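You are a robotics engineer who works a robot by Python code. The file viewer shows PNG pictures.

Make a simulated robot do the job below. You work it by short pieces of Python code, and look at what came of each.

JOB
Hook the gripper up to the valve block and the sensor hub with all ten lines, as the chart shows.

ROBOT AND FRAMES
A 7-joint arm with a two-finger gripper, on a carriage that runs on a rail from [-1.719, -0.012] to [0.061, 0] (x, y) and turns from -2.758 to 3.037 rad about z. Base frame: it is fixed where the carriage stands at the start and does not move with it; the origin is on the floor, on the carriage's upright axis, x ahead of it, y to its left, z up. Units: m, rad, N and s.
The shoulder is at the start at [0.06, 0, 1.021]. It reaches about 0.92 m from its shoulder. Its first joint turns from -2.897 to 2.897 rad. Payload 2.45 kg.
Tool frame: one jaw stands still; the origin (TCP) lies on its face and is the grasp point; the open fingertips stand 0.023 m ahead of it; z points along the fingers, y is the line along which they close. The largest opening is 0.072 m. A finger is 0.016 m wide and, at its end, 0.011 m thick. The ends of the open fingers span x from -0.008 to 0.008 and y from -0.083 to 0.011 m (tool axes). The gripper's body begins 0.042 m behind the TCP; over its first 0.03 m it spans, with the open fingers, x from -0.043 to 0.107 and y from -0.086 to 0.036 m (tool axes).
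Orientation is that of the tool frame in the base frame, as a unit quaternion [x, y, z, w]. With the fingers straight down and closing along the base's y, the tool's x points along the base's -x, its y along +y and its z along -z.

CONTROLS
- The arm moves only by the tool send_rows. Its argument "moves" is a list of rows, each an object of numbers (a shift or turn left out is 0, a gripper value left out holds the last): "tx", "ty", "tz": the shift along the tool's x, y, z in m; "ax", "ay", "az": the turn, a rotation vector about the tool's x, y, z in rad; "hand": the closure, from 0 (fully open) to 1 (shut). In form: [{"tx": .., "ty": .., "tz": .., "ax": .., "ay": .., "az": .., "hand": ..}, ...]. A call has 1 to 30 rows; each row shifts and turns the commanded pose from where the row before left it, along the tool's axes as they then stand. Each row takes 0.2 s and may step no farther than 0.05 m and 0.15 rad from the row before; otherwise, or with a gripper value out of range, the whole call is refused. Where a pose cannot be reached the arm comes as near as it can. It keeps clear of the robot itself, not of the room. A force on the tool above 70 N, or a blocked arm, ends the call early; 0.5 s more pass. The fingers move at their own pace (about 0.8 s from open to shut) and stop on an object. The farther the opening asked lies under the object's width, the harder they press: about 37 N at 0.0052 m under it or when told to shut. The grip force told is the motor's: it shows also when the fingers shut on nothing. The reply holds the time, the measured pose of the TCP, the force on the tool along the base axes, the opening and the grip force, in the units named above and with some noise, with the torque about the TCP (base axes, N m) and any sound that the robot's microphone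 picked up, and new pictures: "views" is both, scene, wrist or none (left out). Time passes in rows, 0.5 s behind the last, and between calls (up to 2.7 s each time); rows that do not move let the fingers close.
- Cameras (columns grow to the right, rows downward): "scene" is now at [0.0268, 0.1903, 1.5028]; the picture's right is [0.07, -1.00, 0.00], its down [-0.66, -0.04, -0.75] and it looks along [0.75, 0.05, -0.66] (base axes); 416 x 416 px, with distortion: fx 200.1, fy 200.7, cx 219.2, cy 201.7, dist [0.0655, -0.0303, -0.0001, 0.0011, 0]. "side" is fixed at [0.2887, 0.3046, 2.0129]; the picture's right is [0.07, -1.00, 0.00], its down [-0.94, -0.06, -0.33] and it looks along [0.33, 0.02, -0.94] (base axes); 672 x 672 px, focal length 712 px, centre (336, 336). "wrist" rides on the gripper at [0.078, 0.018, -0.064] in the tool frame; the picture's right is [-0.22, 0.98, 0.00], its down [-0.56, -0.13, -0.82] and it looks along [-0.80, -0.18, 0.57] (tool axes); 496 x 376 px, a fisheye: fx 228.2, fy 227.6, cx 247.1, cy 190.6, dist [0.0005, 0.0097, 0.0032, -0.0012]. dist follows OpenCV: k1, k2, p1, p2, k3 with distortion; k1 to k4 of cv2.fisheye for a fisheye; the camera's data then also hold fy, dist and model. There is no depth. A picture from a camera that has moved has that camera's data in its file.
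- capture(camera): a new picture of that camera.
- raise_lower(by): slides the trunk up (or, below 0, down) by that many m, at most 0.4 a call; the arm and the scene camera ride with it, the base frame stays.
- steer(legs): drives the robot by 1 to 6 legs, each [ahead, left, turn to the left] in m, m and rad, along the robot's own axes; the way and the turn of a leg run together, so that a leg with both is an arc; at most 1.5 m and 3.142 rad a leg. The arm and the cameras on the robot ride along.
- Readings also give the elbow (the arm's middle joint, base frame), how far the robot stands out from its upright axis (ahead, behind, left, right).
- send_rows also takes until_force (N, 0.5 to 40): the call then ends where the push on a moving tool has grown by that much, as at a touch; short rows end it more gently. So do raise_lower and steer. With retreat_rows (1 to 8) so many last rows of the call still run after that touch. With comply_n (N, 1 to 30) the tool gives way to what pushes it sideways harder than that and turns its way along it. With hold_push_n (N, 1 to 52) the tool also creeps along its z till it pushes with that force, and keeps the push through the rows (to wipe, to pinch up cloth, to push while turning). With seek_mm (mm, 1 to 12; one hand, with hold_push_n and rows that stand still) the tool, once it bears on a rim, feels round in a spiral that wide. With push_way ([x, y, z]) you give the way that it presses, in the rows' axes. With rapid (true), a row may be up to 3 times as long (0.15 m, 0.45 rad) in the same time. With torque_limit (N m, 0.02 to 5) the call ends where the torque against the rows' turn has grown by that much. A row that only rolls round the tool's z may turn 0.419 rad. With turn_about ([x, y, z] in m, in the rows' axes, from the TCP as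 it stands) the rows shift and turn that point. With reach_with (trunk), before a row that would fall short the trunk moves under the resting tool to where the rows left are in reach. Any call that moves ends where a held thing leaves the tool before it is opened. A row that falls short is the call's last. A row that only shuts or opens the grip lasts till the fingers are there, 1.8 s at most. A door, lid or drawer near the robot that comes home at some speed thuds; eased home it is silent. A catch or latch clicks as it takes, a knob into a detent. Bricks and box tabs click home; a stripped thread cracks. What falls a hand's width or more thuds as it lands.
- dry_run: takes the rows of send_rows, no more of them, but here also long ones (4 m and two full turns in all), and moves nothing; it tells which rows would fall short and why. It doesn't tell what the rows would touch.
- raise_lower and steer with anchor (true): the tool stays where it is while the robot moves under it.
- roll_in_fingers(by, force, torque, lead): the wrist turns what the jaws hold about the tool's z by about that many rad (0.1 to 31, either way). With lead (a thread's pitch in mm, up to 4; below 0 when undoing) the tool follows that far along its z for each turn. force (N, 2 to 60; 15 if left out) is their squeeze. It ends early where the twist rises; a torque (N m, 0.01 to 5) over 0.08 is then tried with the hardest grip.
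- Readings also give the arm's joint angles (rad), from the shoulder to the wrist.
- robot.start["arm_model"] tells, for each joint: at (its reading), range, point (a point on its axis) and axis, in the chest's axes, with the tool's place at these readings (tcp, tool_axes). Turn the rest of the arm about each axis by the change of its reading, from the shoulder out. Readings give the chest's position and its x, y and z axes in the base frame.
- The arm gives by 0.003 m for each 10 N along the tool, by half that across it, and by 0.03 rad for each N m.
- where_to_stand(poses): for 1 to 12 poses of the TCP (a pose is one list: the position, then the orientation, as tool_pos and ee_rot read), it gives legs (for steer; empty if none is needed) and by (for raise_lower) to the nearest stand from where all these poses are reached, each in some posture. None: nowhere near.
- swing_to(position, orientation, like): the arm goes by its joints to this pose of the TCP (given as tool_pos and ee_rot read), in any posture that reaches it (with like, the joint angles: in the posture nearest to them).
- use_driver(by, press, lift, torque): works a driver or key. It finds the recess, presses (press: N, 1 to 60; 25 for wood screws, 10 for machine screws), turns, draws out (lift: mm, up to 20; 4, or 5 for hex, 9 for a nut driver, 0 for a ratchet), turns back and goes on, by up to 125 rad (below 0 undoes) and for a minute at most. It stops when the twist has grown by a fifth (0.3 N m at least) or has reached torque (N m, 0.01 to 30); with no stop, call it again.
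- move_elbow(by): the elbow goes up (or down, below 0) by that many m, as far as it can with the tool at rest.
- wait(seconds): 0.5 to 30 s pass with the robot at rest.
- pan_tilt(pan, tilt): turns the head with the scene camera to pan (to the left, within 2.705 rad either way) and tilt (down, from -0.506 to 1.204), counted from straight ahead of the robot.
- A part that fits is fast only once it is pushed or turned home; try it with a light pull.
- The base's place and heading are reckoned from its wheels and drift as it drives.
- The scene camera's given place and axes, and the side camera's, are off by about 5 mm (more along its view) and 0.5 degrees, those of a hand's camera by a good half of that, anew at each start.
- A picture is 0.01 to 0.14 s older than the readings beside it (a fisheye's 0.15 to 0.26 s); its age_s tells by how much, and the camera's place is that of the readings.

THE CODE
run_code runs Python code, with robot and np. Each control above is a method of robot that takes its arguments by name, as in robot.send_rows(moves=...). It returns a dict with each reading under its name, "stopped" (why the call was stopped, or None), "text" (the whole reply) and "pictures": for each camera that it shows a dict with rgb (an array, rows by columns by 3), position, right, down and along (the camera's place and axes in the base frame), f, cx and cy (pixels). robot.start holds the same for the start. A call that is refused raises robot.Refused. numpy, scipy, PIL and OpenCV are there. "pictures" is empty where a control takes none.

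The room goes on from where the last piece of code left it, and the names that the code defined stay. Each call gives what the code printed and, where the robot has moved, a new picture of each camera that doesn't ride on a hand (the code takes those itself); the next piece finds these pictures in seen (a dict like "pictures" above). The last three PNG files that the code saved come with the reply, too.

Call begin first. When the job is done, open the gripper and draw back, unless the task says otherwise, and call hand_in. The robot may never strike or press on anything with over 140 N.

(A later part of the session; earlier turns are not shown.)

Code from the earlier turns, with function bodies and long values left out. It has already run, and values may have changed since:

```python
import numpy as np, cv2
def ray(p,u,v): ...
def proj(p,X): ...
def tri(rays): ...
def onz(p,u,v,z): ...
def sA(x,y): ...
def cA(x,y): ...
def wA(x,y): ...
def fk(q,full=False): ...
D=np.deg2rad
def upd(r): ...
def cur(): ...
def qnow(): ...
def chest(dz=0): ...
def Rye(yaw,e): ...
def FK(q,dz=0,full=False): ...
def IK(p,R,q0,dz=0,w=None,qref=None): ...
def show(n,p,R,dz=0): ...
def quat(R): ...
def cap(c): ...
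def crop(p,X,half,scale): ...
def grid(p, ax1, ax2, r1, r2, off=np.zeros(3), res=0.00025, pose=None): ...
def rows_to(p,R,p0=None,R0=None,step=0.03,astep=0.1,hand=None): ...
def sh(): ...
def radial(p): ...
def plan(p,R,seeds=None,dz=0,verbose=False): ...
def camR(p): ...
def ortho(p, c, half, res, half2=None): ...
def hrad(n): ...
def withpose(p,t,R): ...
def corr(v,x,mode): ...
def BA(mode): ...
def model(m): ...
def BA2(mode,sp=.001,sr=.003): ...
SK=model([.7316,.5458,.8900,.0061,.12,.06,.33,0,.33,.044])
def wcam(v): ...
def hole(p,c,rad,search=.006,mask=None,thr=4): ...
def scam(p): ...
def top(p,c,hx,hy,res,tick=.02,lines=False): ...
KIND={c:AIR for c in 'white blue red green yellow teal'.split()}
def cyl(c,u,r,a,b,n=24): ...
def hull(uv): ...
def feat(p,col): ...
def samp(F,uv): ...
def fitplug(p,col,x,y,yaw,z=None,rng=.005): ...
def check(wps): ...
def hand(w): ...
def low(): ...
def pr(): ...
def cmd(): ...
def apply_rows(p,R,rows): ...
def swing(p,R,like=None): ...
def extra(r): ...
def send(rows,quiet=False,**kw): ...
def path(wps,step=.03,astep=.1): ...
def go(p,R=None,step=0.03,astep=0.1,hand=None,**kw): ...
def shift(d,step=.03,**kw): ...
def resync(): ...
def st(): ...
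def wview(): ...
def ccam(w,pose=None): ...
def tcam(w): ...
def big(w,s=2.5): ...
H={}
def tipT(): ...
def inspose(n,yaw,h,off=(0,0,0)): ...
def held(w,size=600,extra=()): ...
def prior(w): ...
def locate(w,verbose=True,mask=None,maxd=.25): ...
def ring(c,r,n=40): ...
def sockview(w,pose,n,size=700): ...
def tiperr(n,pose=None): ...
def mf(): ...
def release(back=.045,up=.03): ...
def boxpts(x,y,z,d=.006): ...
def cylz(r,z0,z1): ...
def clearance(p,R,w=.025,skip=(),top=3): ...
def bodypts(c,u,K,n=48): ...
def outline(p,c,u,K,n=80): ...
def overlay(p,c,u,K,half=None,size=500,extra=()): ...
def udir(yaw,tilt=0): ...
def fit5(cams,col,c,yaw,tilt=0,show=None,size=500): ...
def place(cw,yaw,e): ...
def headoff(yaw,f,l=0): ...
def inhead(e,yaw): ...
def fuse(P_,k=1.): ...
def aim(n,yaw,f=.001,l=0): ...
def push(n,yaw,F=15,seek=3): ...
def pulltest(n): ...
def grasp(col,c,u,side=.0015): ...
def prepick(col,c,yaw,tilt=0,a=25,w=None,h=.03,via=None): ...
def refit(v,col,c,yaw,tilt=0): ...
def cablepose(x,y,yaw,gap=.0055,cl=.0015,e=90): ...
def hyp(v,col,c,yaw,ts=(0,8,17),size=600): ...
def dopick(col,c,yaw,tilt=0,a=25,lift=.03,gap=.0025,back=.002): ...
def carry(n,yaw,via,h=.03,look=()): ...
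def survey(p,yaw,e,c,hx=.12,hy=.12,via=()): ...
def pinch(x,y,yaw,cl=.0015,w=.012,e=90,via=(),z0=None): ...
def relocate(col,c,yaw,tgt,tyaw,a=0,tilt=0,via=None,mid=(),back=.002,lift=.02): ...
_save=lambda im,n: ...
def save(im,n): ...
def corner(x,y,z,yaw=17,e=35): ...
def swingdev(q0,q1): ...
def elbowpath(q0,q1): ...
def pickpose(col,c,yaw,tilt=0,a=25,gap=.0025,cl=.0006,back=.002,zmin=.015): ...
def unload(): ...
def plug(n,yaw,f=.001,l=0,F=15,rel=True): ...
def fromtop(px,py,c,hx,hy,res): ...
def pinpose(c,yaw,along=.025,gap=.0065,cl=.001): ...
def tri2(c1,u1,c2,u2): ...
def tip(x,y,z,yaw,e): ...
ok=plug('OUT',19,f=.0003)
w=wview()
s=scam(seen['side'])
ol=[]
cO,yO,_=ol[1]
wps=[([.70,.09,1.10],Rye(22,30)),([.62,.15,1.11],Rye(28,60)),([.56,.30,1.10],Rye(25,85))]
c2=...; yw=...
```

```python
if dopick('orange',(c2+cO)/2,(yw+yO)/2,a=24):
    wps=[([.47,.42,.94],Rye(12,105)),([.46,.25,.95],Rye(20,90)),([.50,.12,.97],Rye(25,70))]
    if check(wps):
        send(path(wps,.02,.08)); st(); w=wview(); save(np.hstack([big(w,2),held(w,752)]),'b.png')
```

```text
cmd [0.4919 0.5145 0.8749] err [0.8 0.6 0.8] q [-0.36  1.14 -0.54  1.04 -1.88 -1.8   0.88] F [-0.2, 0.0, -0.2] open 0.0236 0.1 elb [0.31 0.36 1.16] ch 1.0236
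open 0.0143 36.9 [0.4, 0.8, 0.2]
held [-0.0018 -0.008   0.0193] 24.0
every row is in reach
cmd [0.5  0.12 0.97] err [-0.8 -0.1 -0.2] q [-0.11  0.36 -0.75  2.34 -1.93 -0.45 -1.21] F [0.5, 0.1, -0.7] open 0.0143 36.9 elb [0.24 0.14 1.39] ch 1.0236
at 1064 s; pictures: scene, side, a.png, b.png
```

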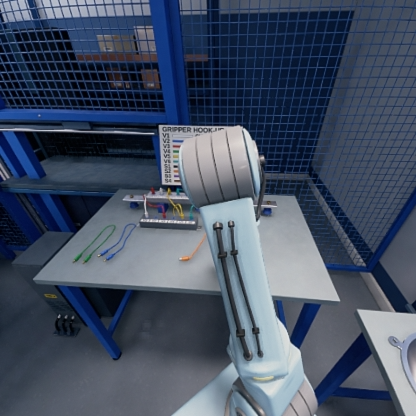

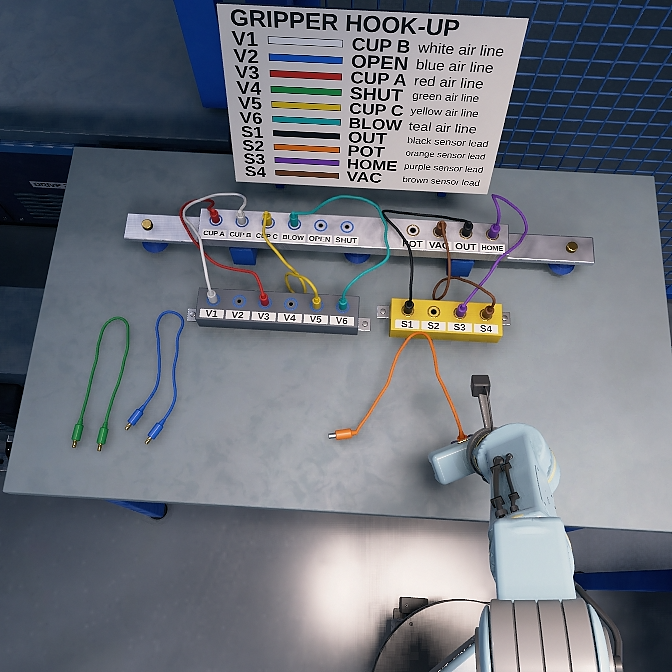

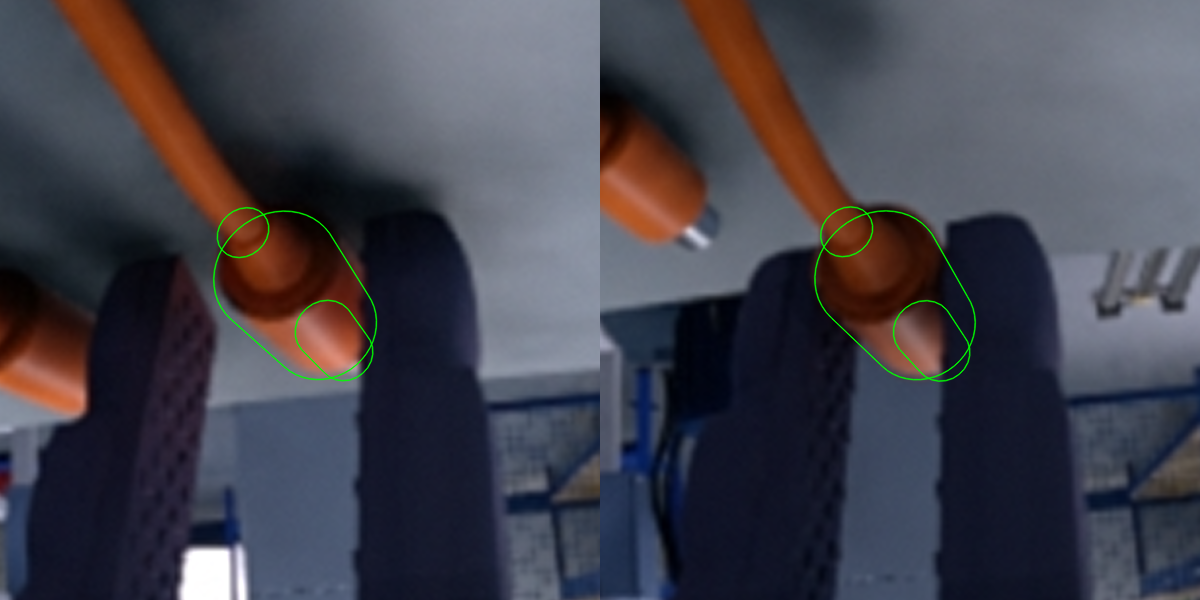

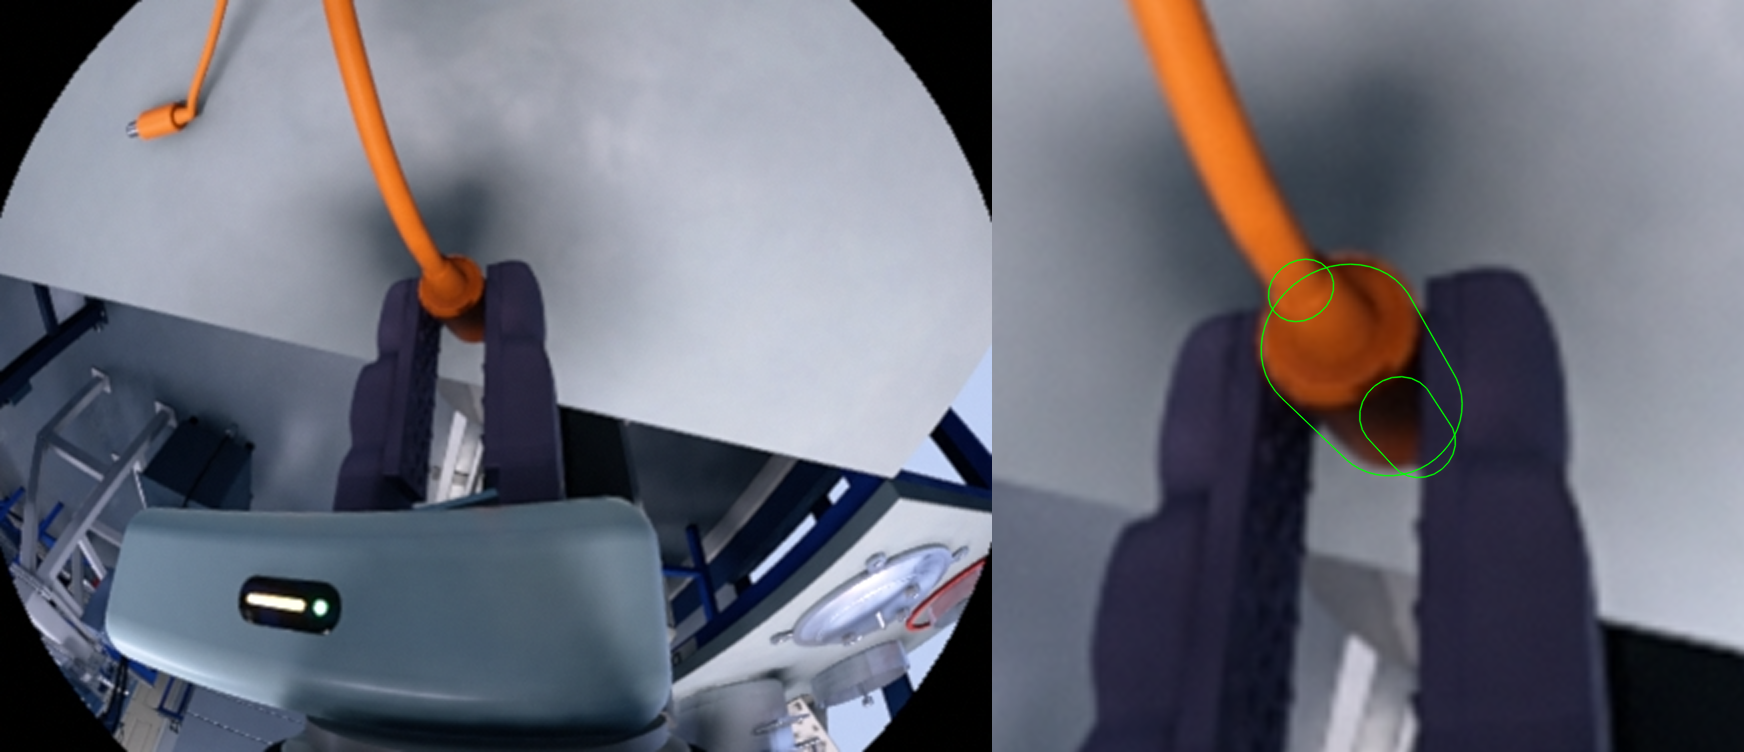

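```python
H['c'][2]+=.001
w=carry('S2',16,[([.55,.14,1.03],Rye(22,50)),([.62,.15,1.03],Rye(18,30)),([.69,.155,1.0],Rye(16,24))],h=.025,look=(1,2))
```

```text
clear [(6.3, 'fix', 'hub'), (6.3, 'mov', 'hub'), (14.4, 'fix', 'S3')]
every row is in reach
cmd [0.719  0.1592 0.9499] err [-0.4  0.1  0.5] q [ 0.03  0.84 -0.68  2.01 -0.11 -1.   -2.21] F [0.1, 0.6, -0.8] open 0.0143 37.2 elb [0.37 0.21 1.27] ch 1.0236
locate ['V4', 'SHUT'] [0.1  0.06] true-cmd [ 3.   5.7 -1.4] [-6.6 -2.2 -4.4]
[ 4.6  4.3 23.5]
at 1075 s; pictures: scene, side, b.png
```

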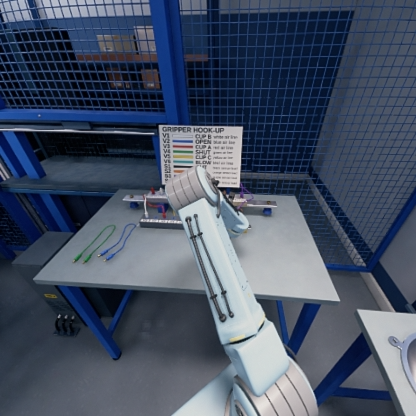

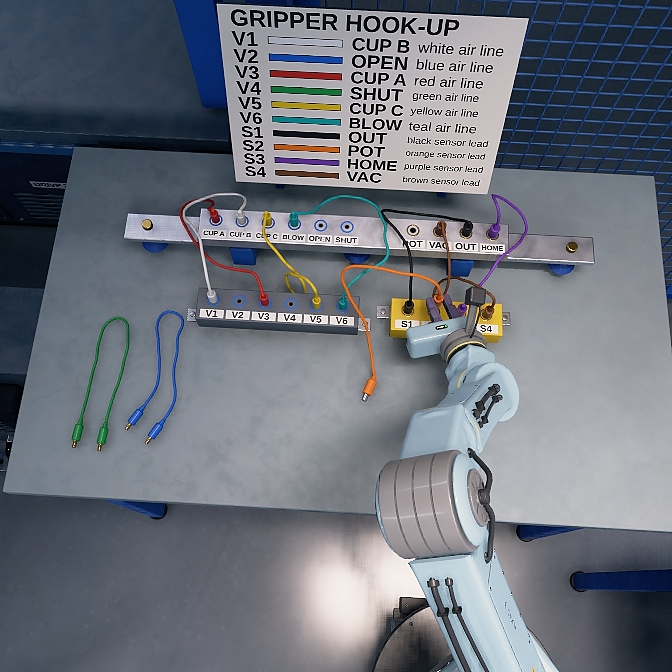

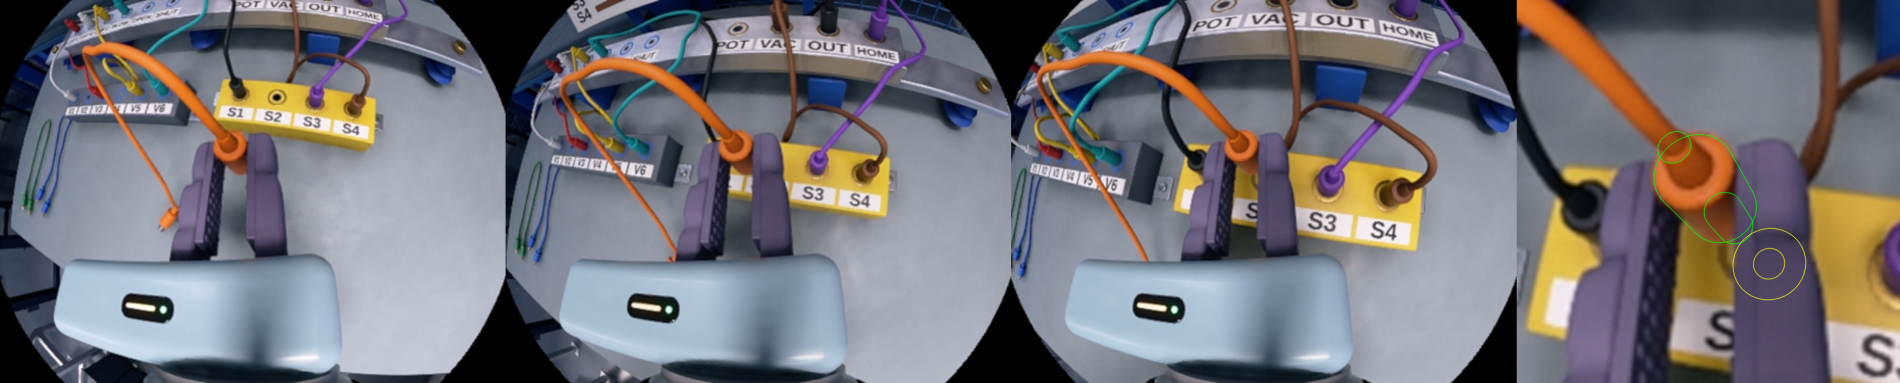

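```python
_locate=locate
def locate(w,verbose=True,mask=None,maxd=.25):
    t,R=_locate(w,verbose,mask,maxd); t0,R0=prior(w)
    if np.linalg.norm(t-t0)>.0025:
        print('  fix rejected',((t-t0)*1e3).round(1)); return t0,R0
    return t,R
p,R=inspose('S2',16,.025); swing(p,R,qnow()); st()
w=wview(); P_=locate(w,maxd=.35); print(inhead(tiperr('S2',P_),16))
up=np.array([0,0,-1.])
save(np.hstack([sockview(w,P_,'S2',600)]+[overlay(ccam(w,P_),SK[n]+[0,0,.0125],up,KIND['brown'],size=600) for n in ['S3','S4']]),'a.png')
```

```text
cmd [0.719  0.1592 0.9499] err [-0.2 -0.   0.3] q [ 0.03  0.84 -0.68  2.01 -0.12 -1.   -2.21] F [0.3, -0.1, 0.3] open 0.0143 36.5 elb [0.37 0.21 1.27] ch 1.0236
locate ['V4', 'SHUT'] [0.1  0.06] true-cmd [ 2.9  5.5 -1.3] [-6.8 -2.4 -4.2]
  fix rejected [ 2.8  4.7 -1.5]
[ 0.3  0.7 25.2]
at 1076 s; pictures: scene, side, a.png
```

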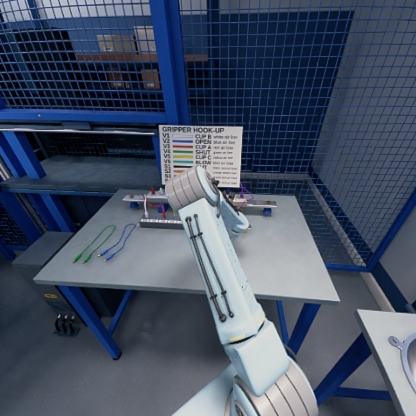

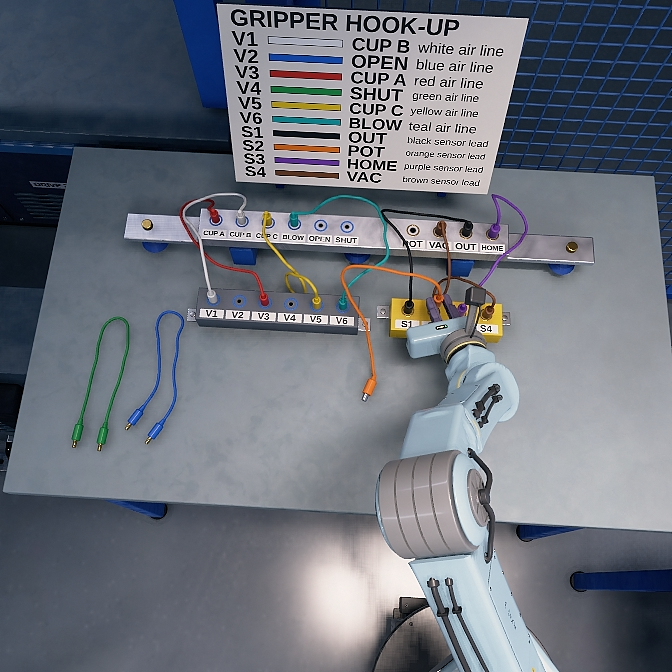

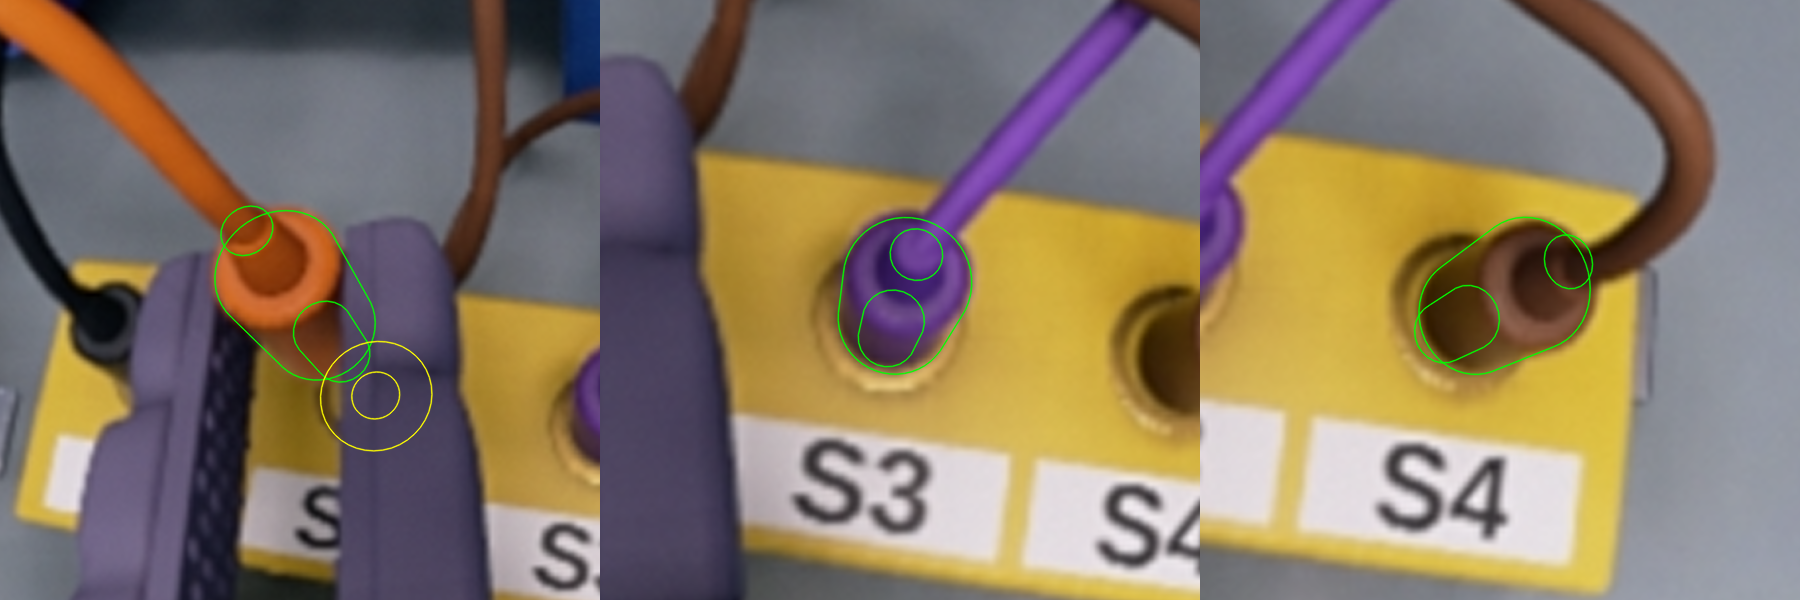

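```python
ok=plug('S2',16,f=.0008,l=.0005); print(ok)
w=wview(); save(big(w,2),'b.png')
```

```text
locate ['V4', 'SHUT'] [0.1  0.06] true-cmd [ 2.6  4.4 -1.5] [-6.8 -3.4 -2.9]
  fix rejected [ 2.6  3.4 -0.7]
locate ['V4', 'SHUT'] [0.09 0.06] true-cmd [2.2 3.1 0.2] [-8.3 -2.9 -3.6]
  fix rejected [ 3.   4.6 -0.8]
touch [ 1.6 -0.7 -2.8] [-1.8, -1.0, 0.2] stopped in row 8: the force on the tool 
  > the tool went since the first touch: [-0.0014, -0.0009, -0.0072] | heard: snap | stopped in row 10: it sank and bears again, or is held from two sides; the commanded pose is now the measured one
seated [ -1.1   0.4 -12.1] [  1.1  -0.7 -11.7] snap True
cmd [0.7187 0.1578 0.9121] err [0. 0. 0.] q [ 0.06  0.94 -0.64  2.02  0.04 -1.17 -2.2 ] F [-0.6, -1.3, -0.8] open 0.0143 36.6 elb [0.4  0.22 1.24] ch 1.0236
pull [ 0.28 -0.22  0.43] -> [-1.08 -0.54 -7.8 ] after 3 mm; tip z -11.7 -11.7 HOLDS
cmd [0.6792 0.143  0.9597] err [ 0.4  1.3 -1.4] q [ 0.02  0.79 -0.69  2.16 -0.02 -1.19 -2.21] F [0.2, -0.8, 0.2] open 0.0233 0.2 elb [0.36 0.21 1.29] ch 1.0236
True
at 1097 s; pictures: scene, side, a.png, b.png
```

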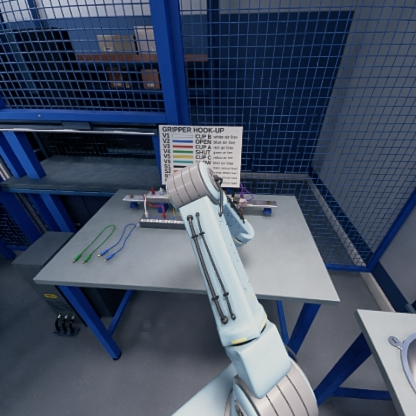

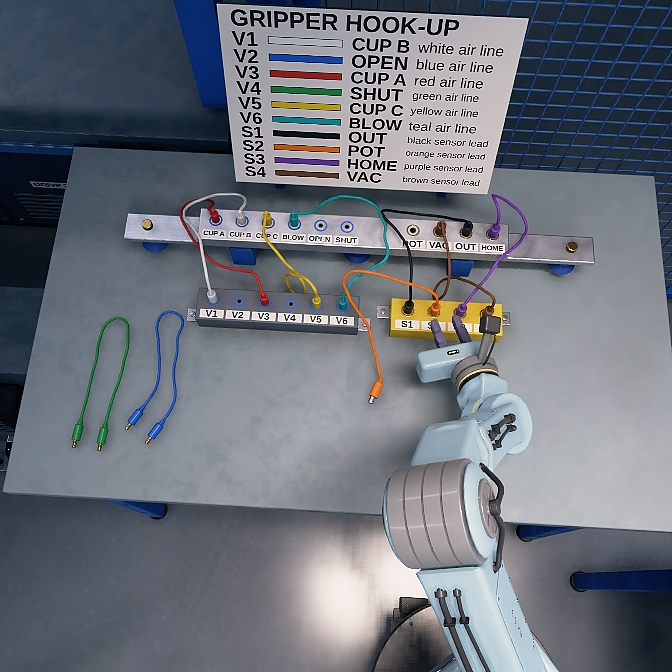

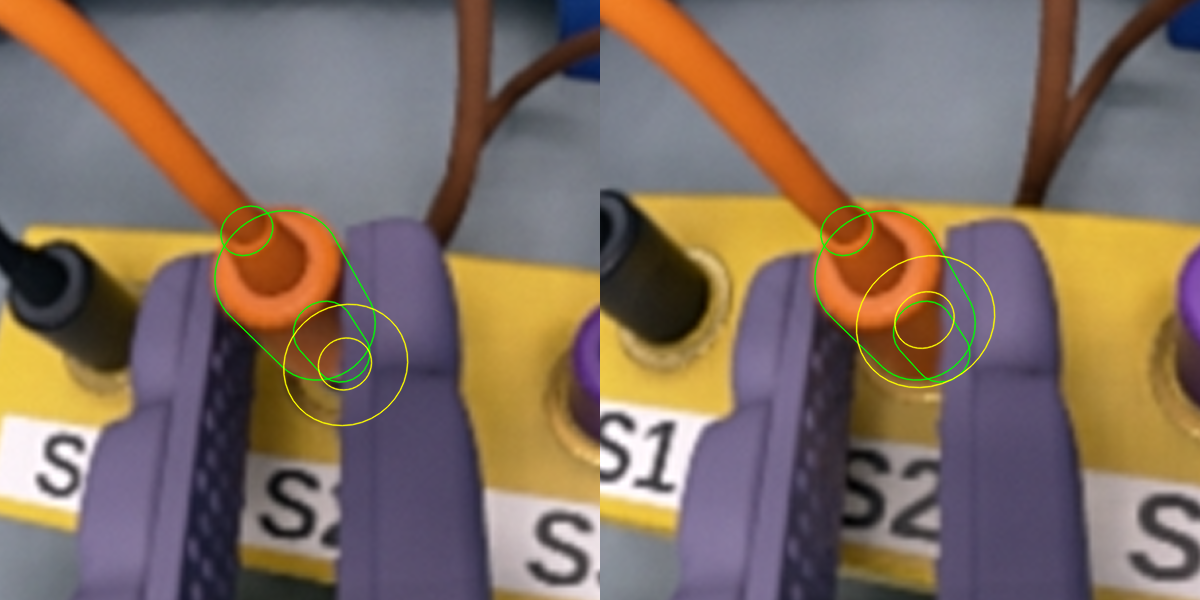

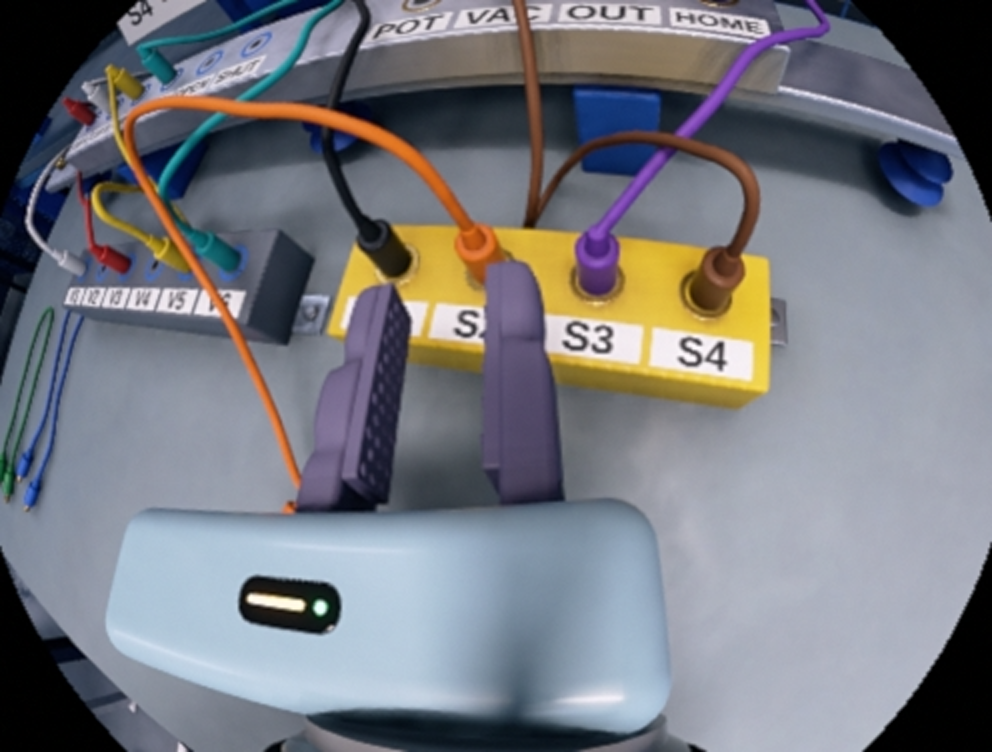

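```python
s=scam(cap('side')); c0=onz(s,376,389.5,.858)
cO,yO,sc=fitplug(s,'orange',c0[0],c0[1],-22,rng=.005); print(cO,yO,sc)
save(overlay(s,cO,udir(yO),KIND['orange'],size=500),'a.png')
for a in (22,20,18,16,14):
    p,R=pickpose('orange',cO,yO,0,a); print(a,clearance(p,R))
```

```text
[0.6008 0.2611 0.858 ] -19.16307657338716 0.45587024238692975
22 [(3.1, 'cam', 'hub'), (8.3, 'cam', 'S1'), (11.4, 'cam', 'S2')]
20 [(7.1, 'cam', 'hub'), (9.2, 'cam', 'S1'), (13.1, 'cam', 'S2')]
18 [(10.4, 'cam', 'S1'), (11.1, 'cam', 'hub'), (15.0, 'cam', 'S2')]
16 [(12.3, 'cam', 'S1'), (15.0, 'cam', 'hub'), (17.0, 'cam', 'S2')]
14 [(14.9, 'cam', 'S1'), (18.9, 'cam', 'hub'), (19.2, 'cam', 'S2')]
at 1097 s; pictures: a.png
```

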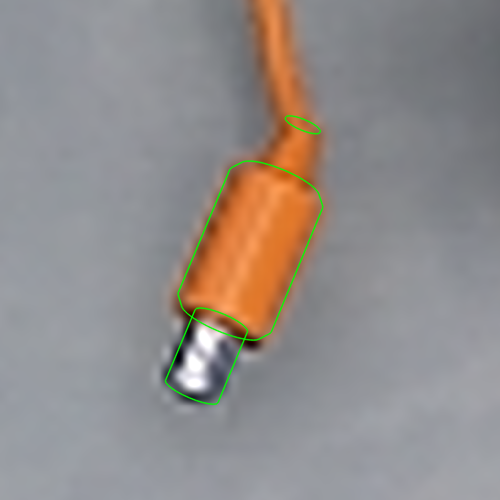

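```python
v=prepick('orange',cO,yO,a=17,via=[([.60,.14,1.01],Rye(20,50)),([.55,.20,1.02],Rye(15,80)),([.565,.255,.97],Rye(-15,102))])
c2,yw=refit(v,'orange',cO,yO)
save(np.hstack([big(v,2)]),'b.png'); save(hyp(v,'orange',c2,yw),'a.png')
```

```text
clear [(11.2, 'cam', 'S1'), (13.1, 'cam', 'hub'), (16.0, 'cam', 'S2')]
every row is in reach
cmd [0.6041 0.2489 0.9049] err [-1.1 -0.6  0.5] q [-0.08  0.94 -0.74  1.52 -1.93 -1.5   0.55] F [-0.8, 0.0, -0.7] open 0.0233 0.0 elb [0.37 0.26 1.24] ch 1.0239
refit [-0.6  0.6  0. ] -20.7 0.535
at 1103 s; pictures: scene, side, b.png, a.png
```

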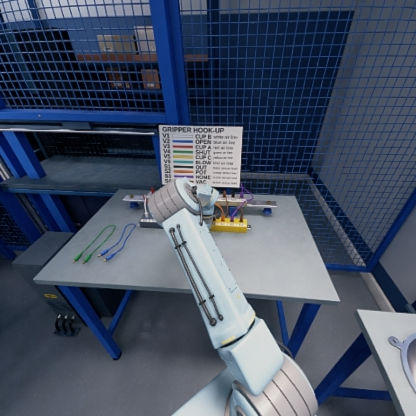

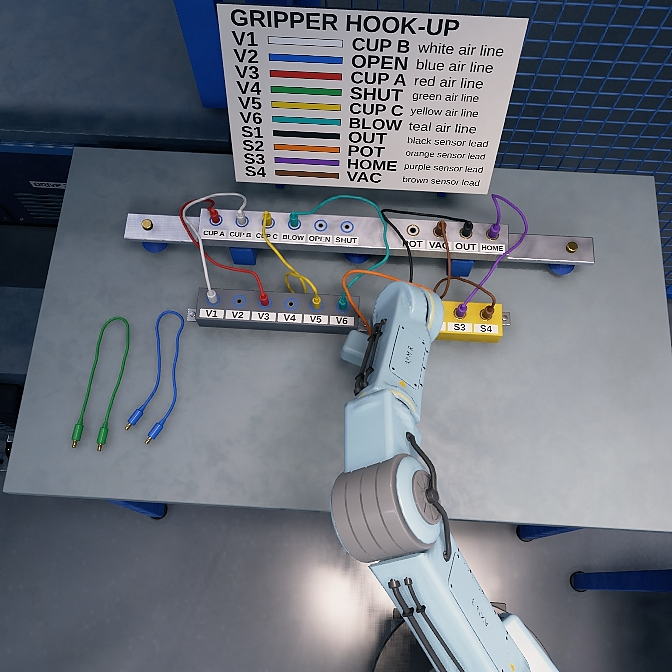

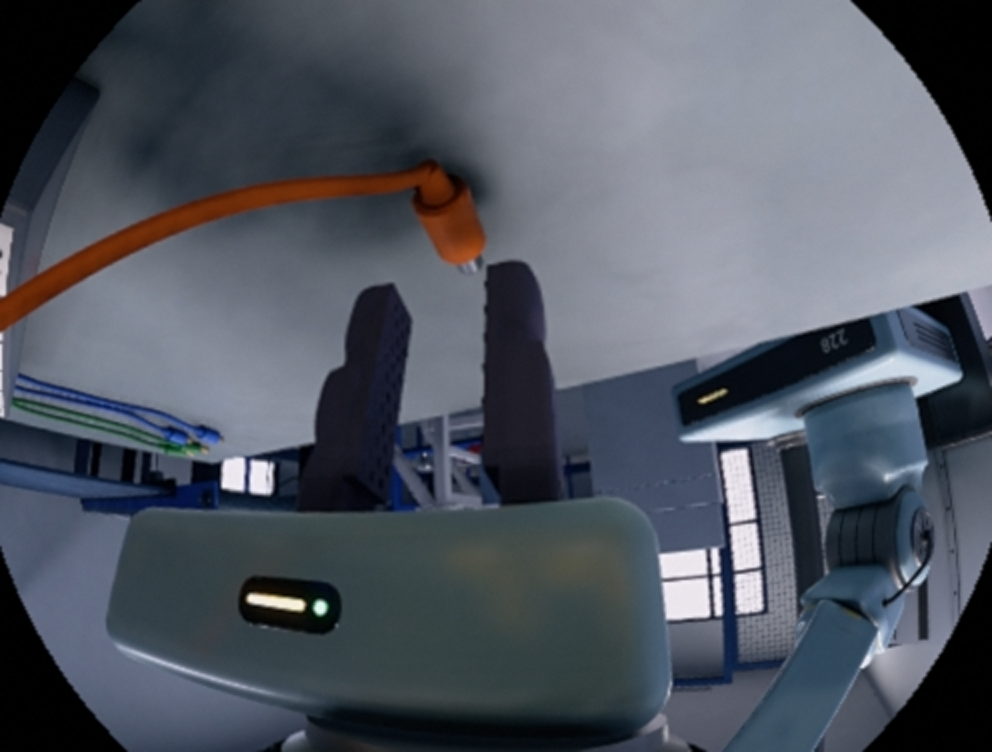

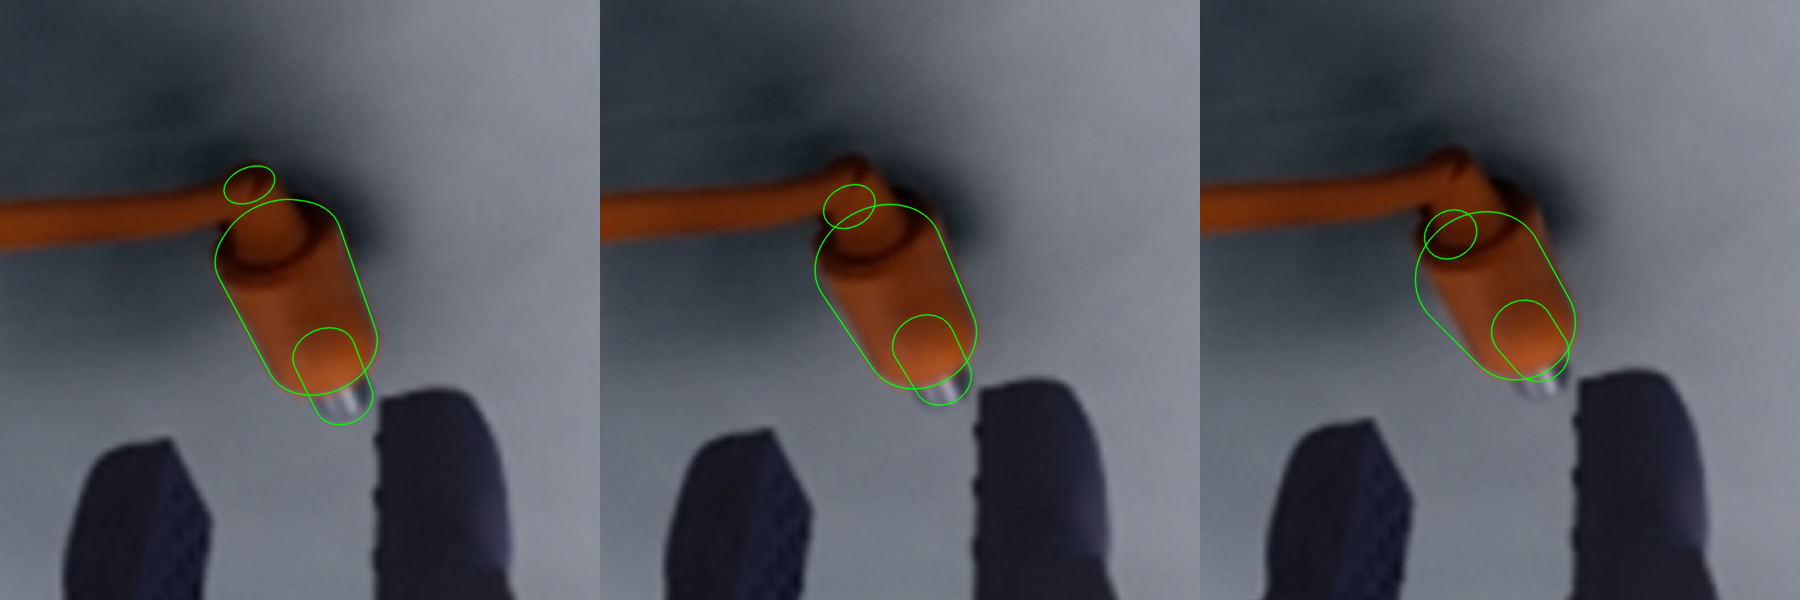

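```python
if dopick('orange',(c2+cO)/2,(yw+yO)/2,a=17.5):
    wps=[([.58,.22,1.03],Rye(-8,92)),([.63,.13,1.10],Rye(20,55)),([.74,.11,1.13],Rye(26,24)),([.85,.16,1.13],Rye(26,18))]
    ws=[]
    if check(wps):
        for wp in wps:
            r=send(path([wp],.02,.08)); ws.append(wview()); st()
            if np.linalg.norm(r['wrist_force'])>3: print('F',r['wrist_force']); break
    save(np.vstack([np.hstack([big(x,1.7) for x in ws[:2]]),np.hstack([big(x,1.7) for x in ws[2:]])]),'b.png'); save(held(ws[-1],700),'c.png')
```

```text
cmd [0.6038 0.2491 0.8749] err [ 0.   0.6 -1.2] q [-0.07  1.   -0.72  1.52 -1.91 -1.45  0.53] F [0.0, 0.4, 2.1] open 0.0233 0.2 elb [0.38 0.27 1.22] ch 1.024
open 0.0141 37.8 [0.4, 0.4, 0.5]
held [-0.0019 -0.008   0.0184] 17.5
every row is in reach
cmd [0.58 0.22 1.03] err [ 0.1 -1.1 -0.3] q [-0.28  0.67 -0.95  1.68 -2.16 -1.35  0.36] F [-0.5, -1.1, -0.7] open 0.0141 37.0 elb [0.28 0.24 1.33] ch 1.0239
cmd [0.63 0.13 1.1 ] err [0.3 1.4 1.1] q [-0.1   0.36 -0.83  1.92 -2.06 -0.63 -0.83] F [-0.9, -1.3, -0.3] open 0.0141 37.0 elb [0.25 0.14 1.39] ch 1.0239
cmd [0.74 0.11 1.13] err [-0.6 -1.7  0.2] q [ 0.32  0.48 -0.5   1.8  -0.95 -0.75 -1.9 ] F [0.0, 0.4, -0.2] open 0.0141 37.1 elb [0.31 0.1  1.37] ch 1.0239
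cmd [0.85 0.16 1.13] err [-0.1  1.1 -1.2] q [ 0.35  0.74 -0.44  1.38 -0.92 -0.68 -1.78] F [0.6, 0.6, 0.0] open 0.0141 36.4 elb [0.39 0.12 1.3 ] ch 1.0239
at 1121 s; pictures: scene, side, a.png, b.png, c.png
```

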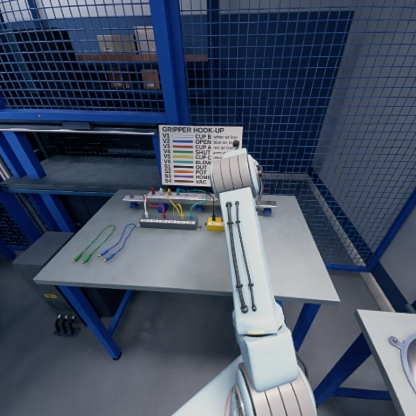

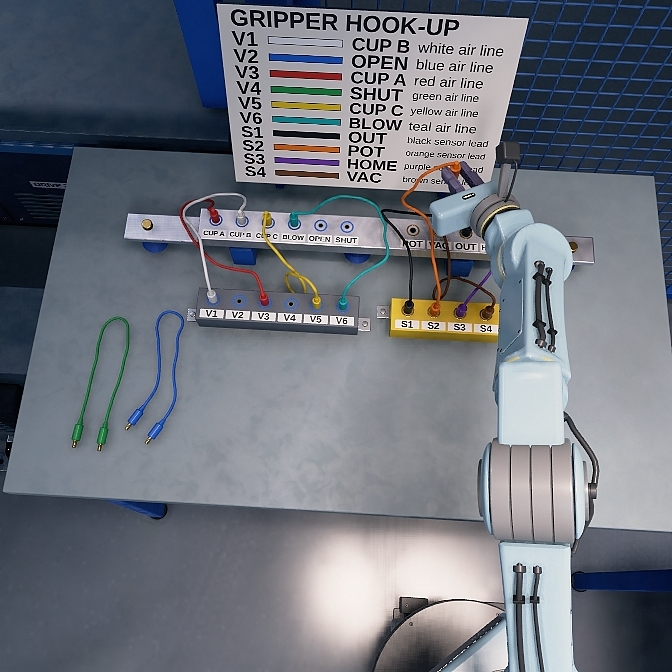

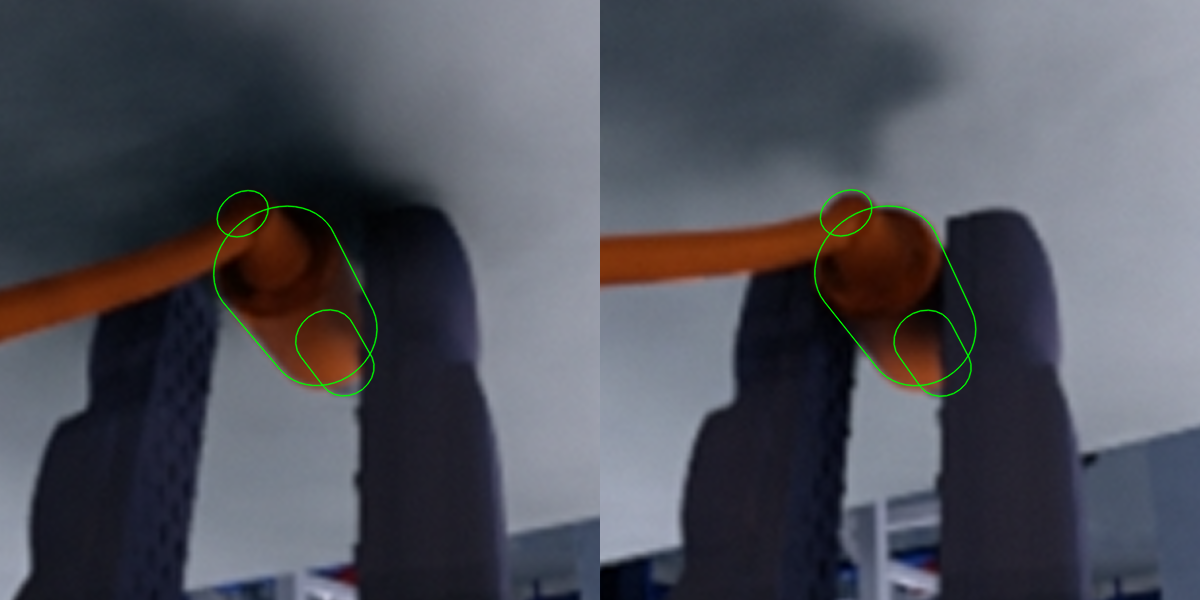

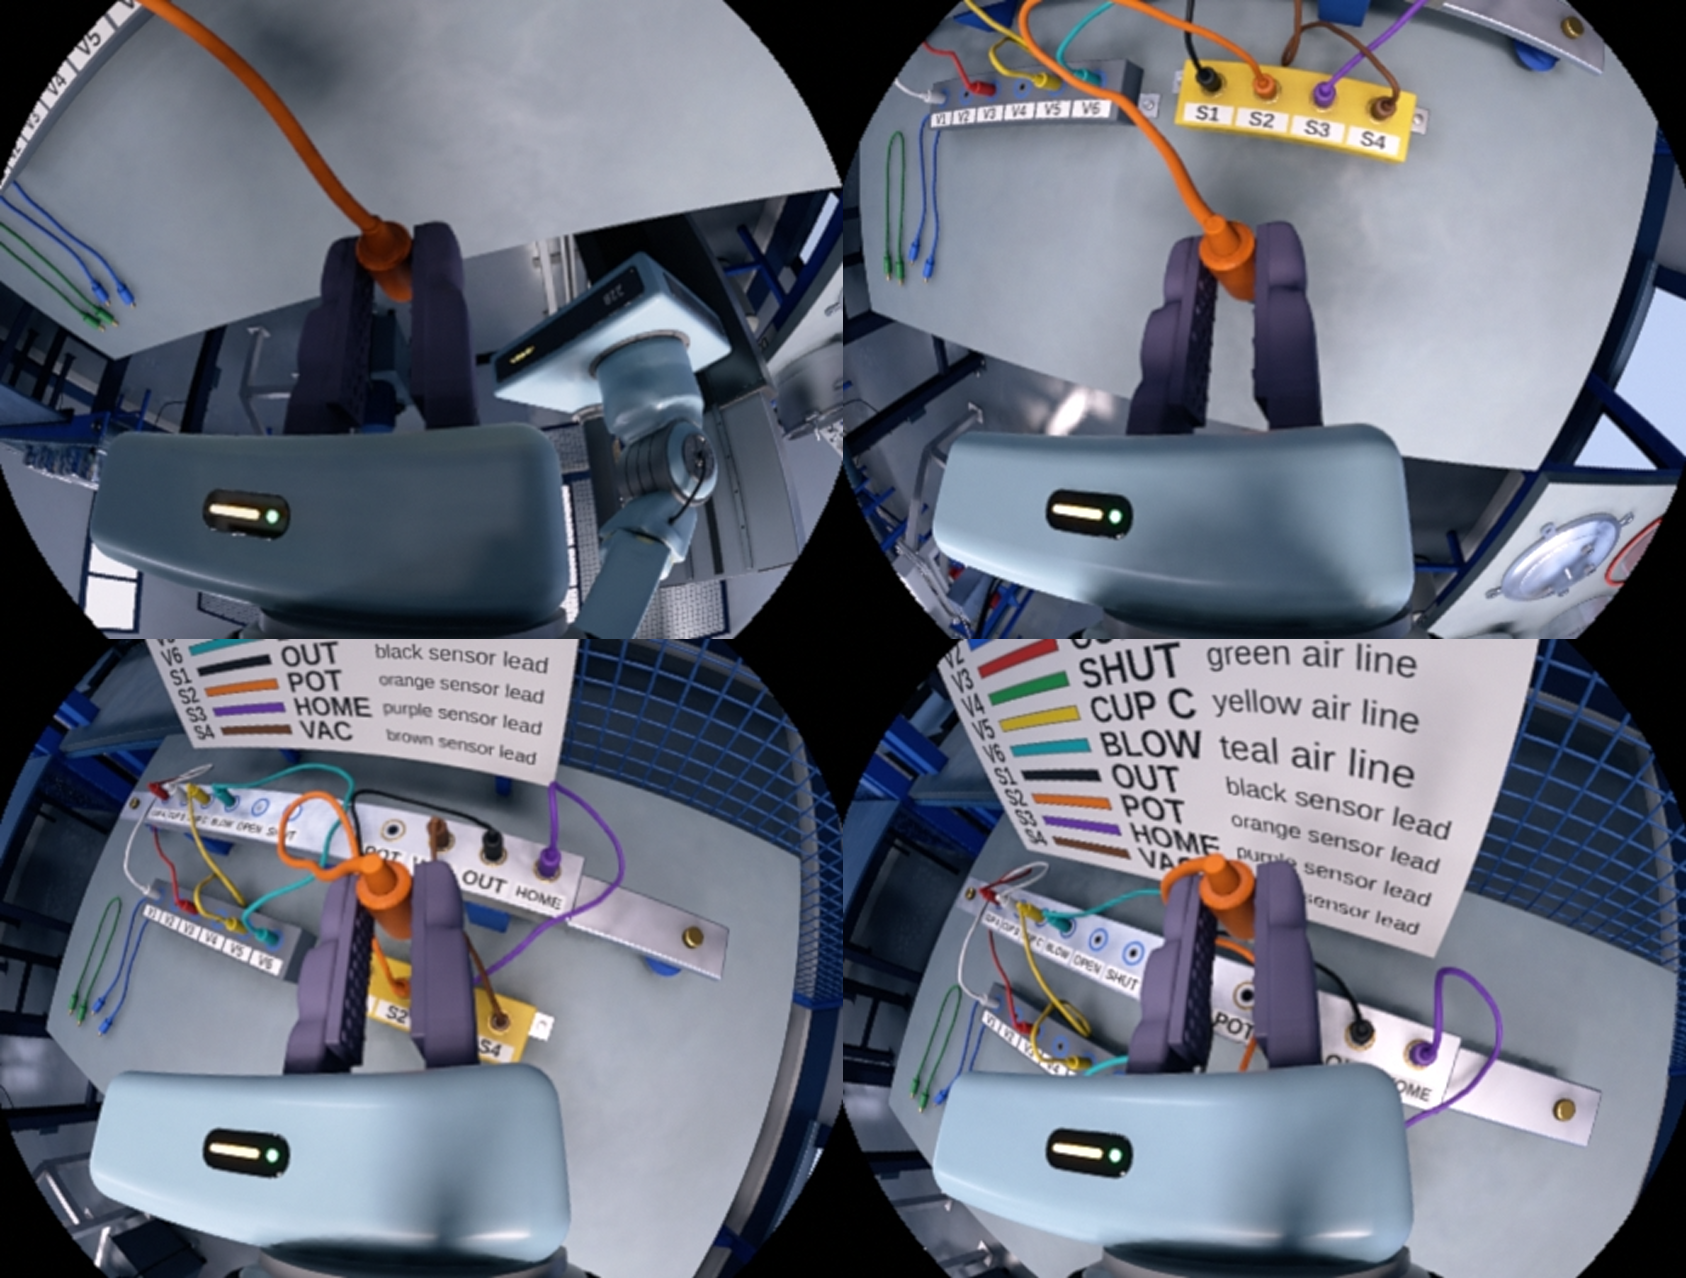

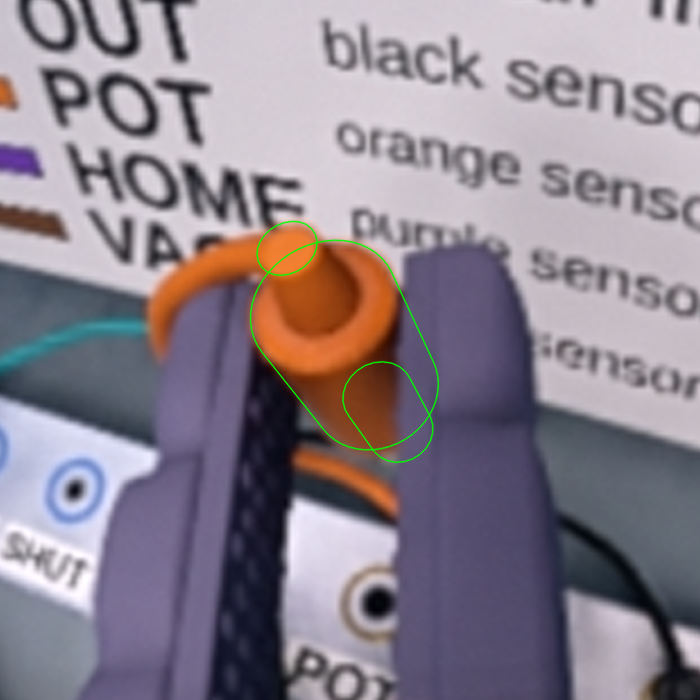

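```python
H['a']=16.5; H['u']=np.array([-np.cos(D(16.5)),0,np.sin(D(16.5))])
for yw_ in (12,16,20,24): print(yw_,clearance(*inspose('POT',yw_,-.012),w=.023,top=4))
w=carry('POT',20,[([.885,.185,1.08],Rye(24,17)),([.875,.195,1.035],Rye(21,16.5))],h=.025,look=(0,1))
```

```text
12 [(5.8, 'fix', 'bar'), (5.8, 'mov', 'bar'), (15.1, 'fix', 'VAC'), (21.4, 'housing', 'bar')]
16 [(5.8, 'fix', 'bar'), (5.8, 'mov', 'bar'), (14.4, 'fix', 'VAC'), (18.1, 'housing', 'bar')]
20 [(5.8, 'fix', 'bar'), (5.8, 'mov', 'bar'), (13.4, 'fix', 'VAC'), (14.9, 'housing', 'bar')]
24 [(5.8, 'fix', 'bar'), (5.8, 'mov', 'bar'), (12.0, 'housing', 'bar'), (12.3, 'fix', 'VAC')]
clear [(5.8, 'fix', 'bar'), (5.8, 'mov', 'bar'), (13.4, 'fix', 'VAC')]
every row is in reach
cmd [0.8403 0.2032 1.007 ] err [-1.  -0.4  1.9] q [ 0.17  0.92 -0.56  1.53 -0.29 -0.77 -2.17] F [0.2, 0.3, -0.4] open 0.0141 36.6 elb [0.41 0.19 1.25] ch 1.0239
locate ['OPEN', 'SHUT'] [0.03 0.02] true-cmd [-0.2 -0.4  1.4] [-1.6 -0.3  2.5]
[-0.4 -0.3 26.4]
at 1125 s; pictures: scene, side, b.png
```

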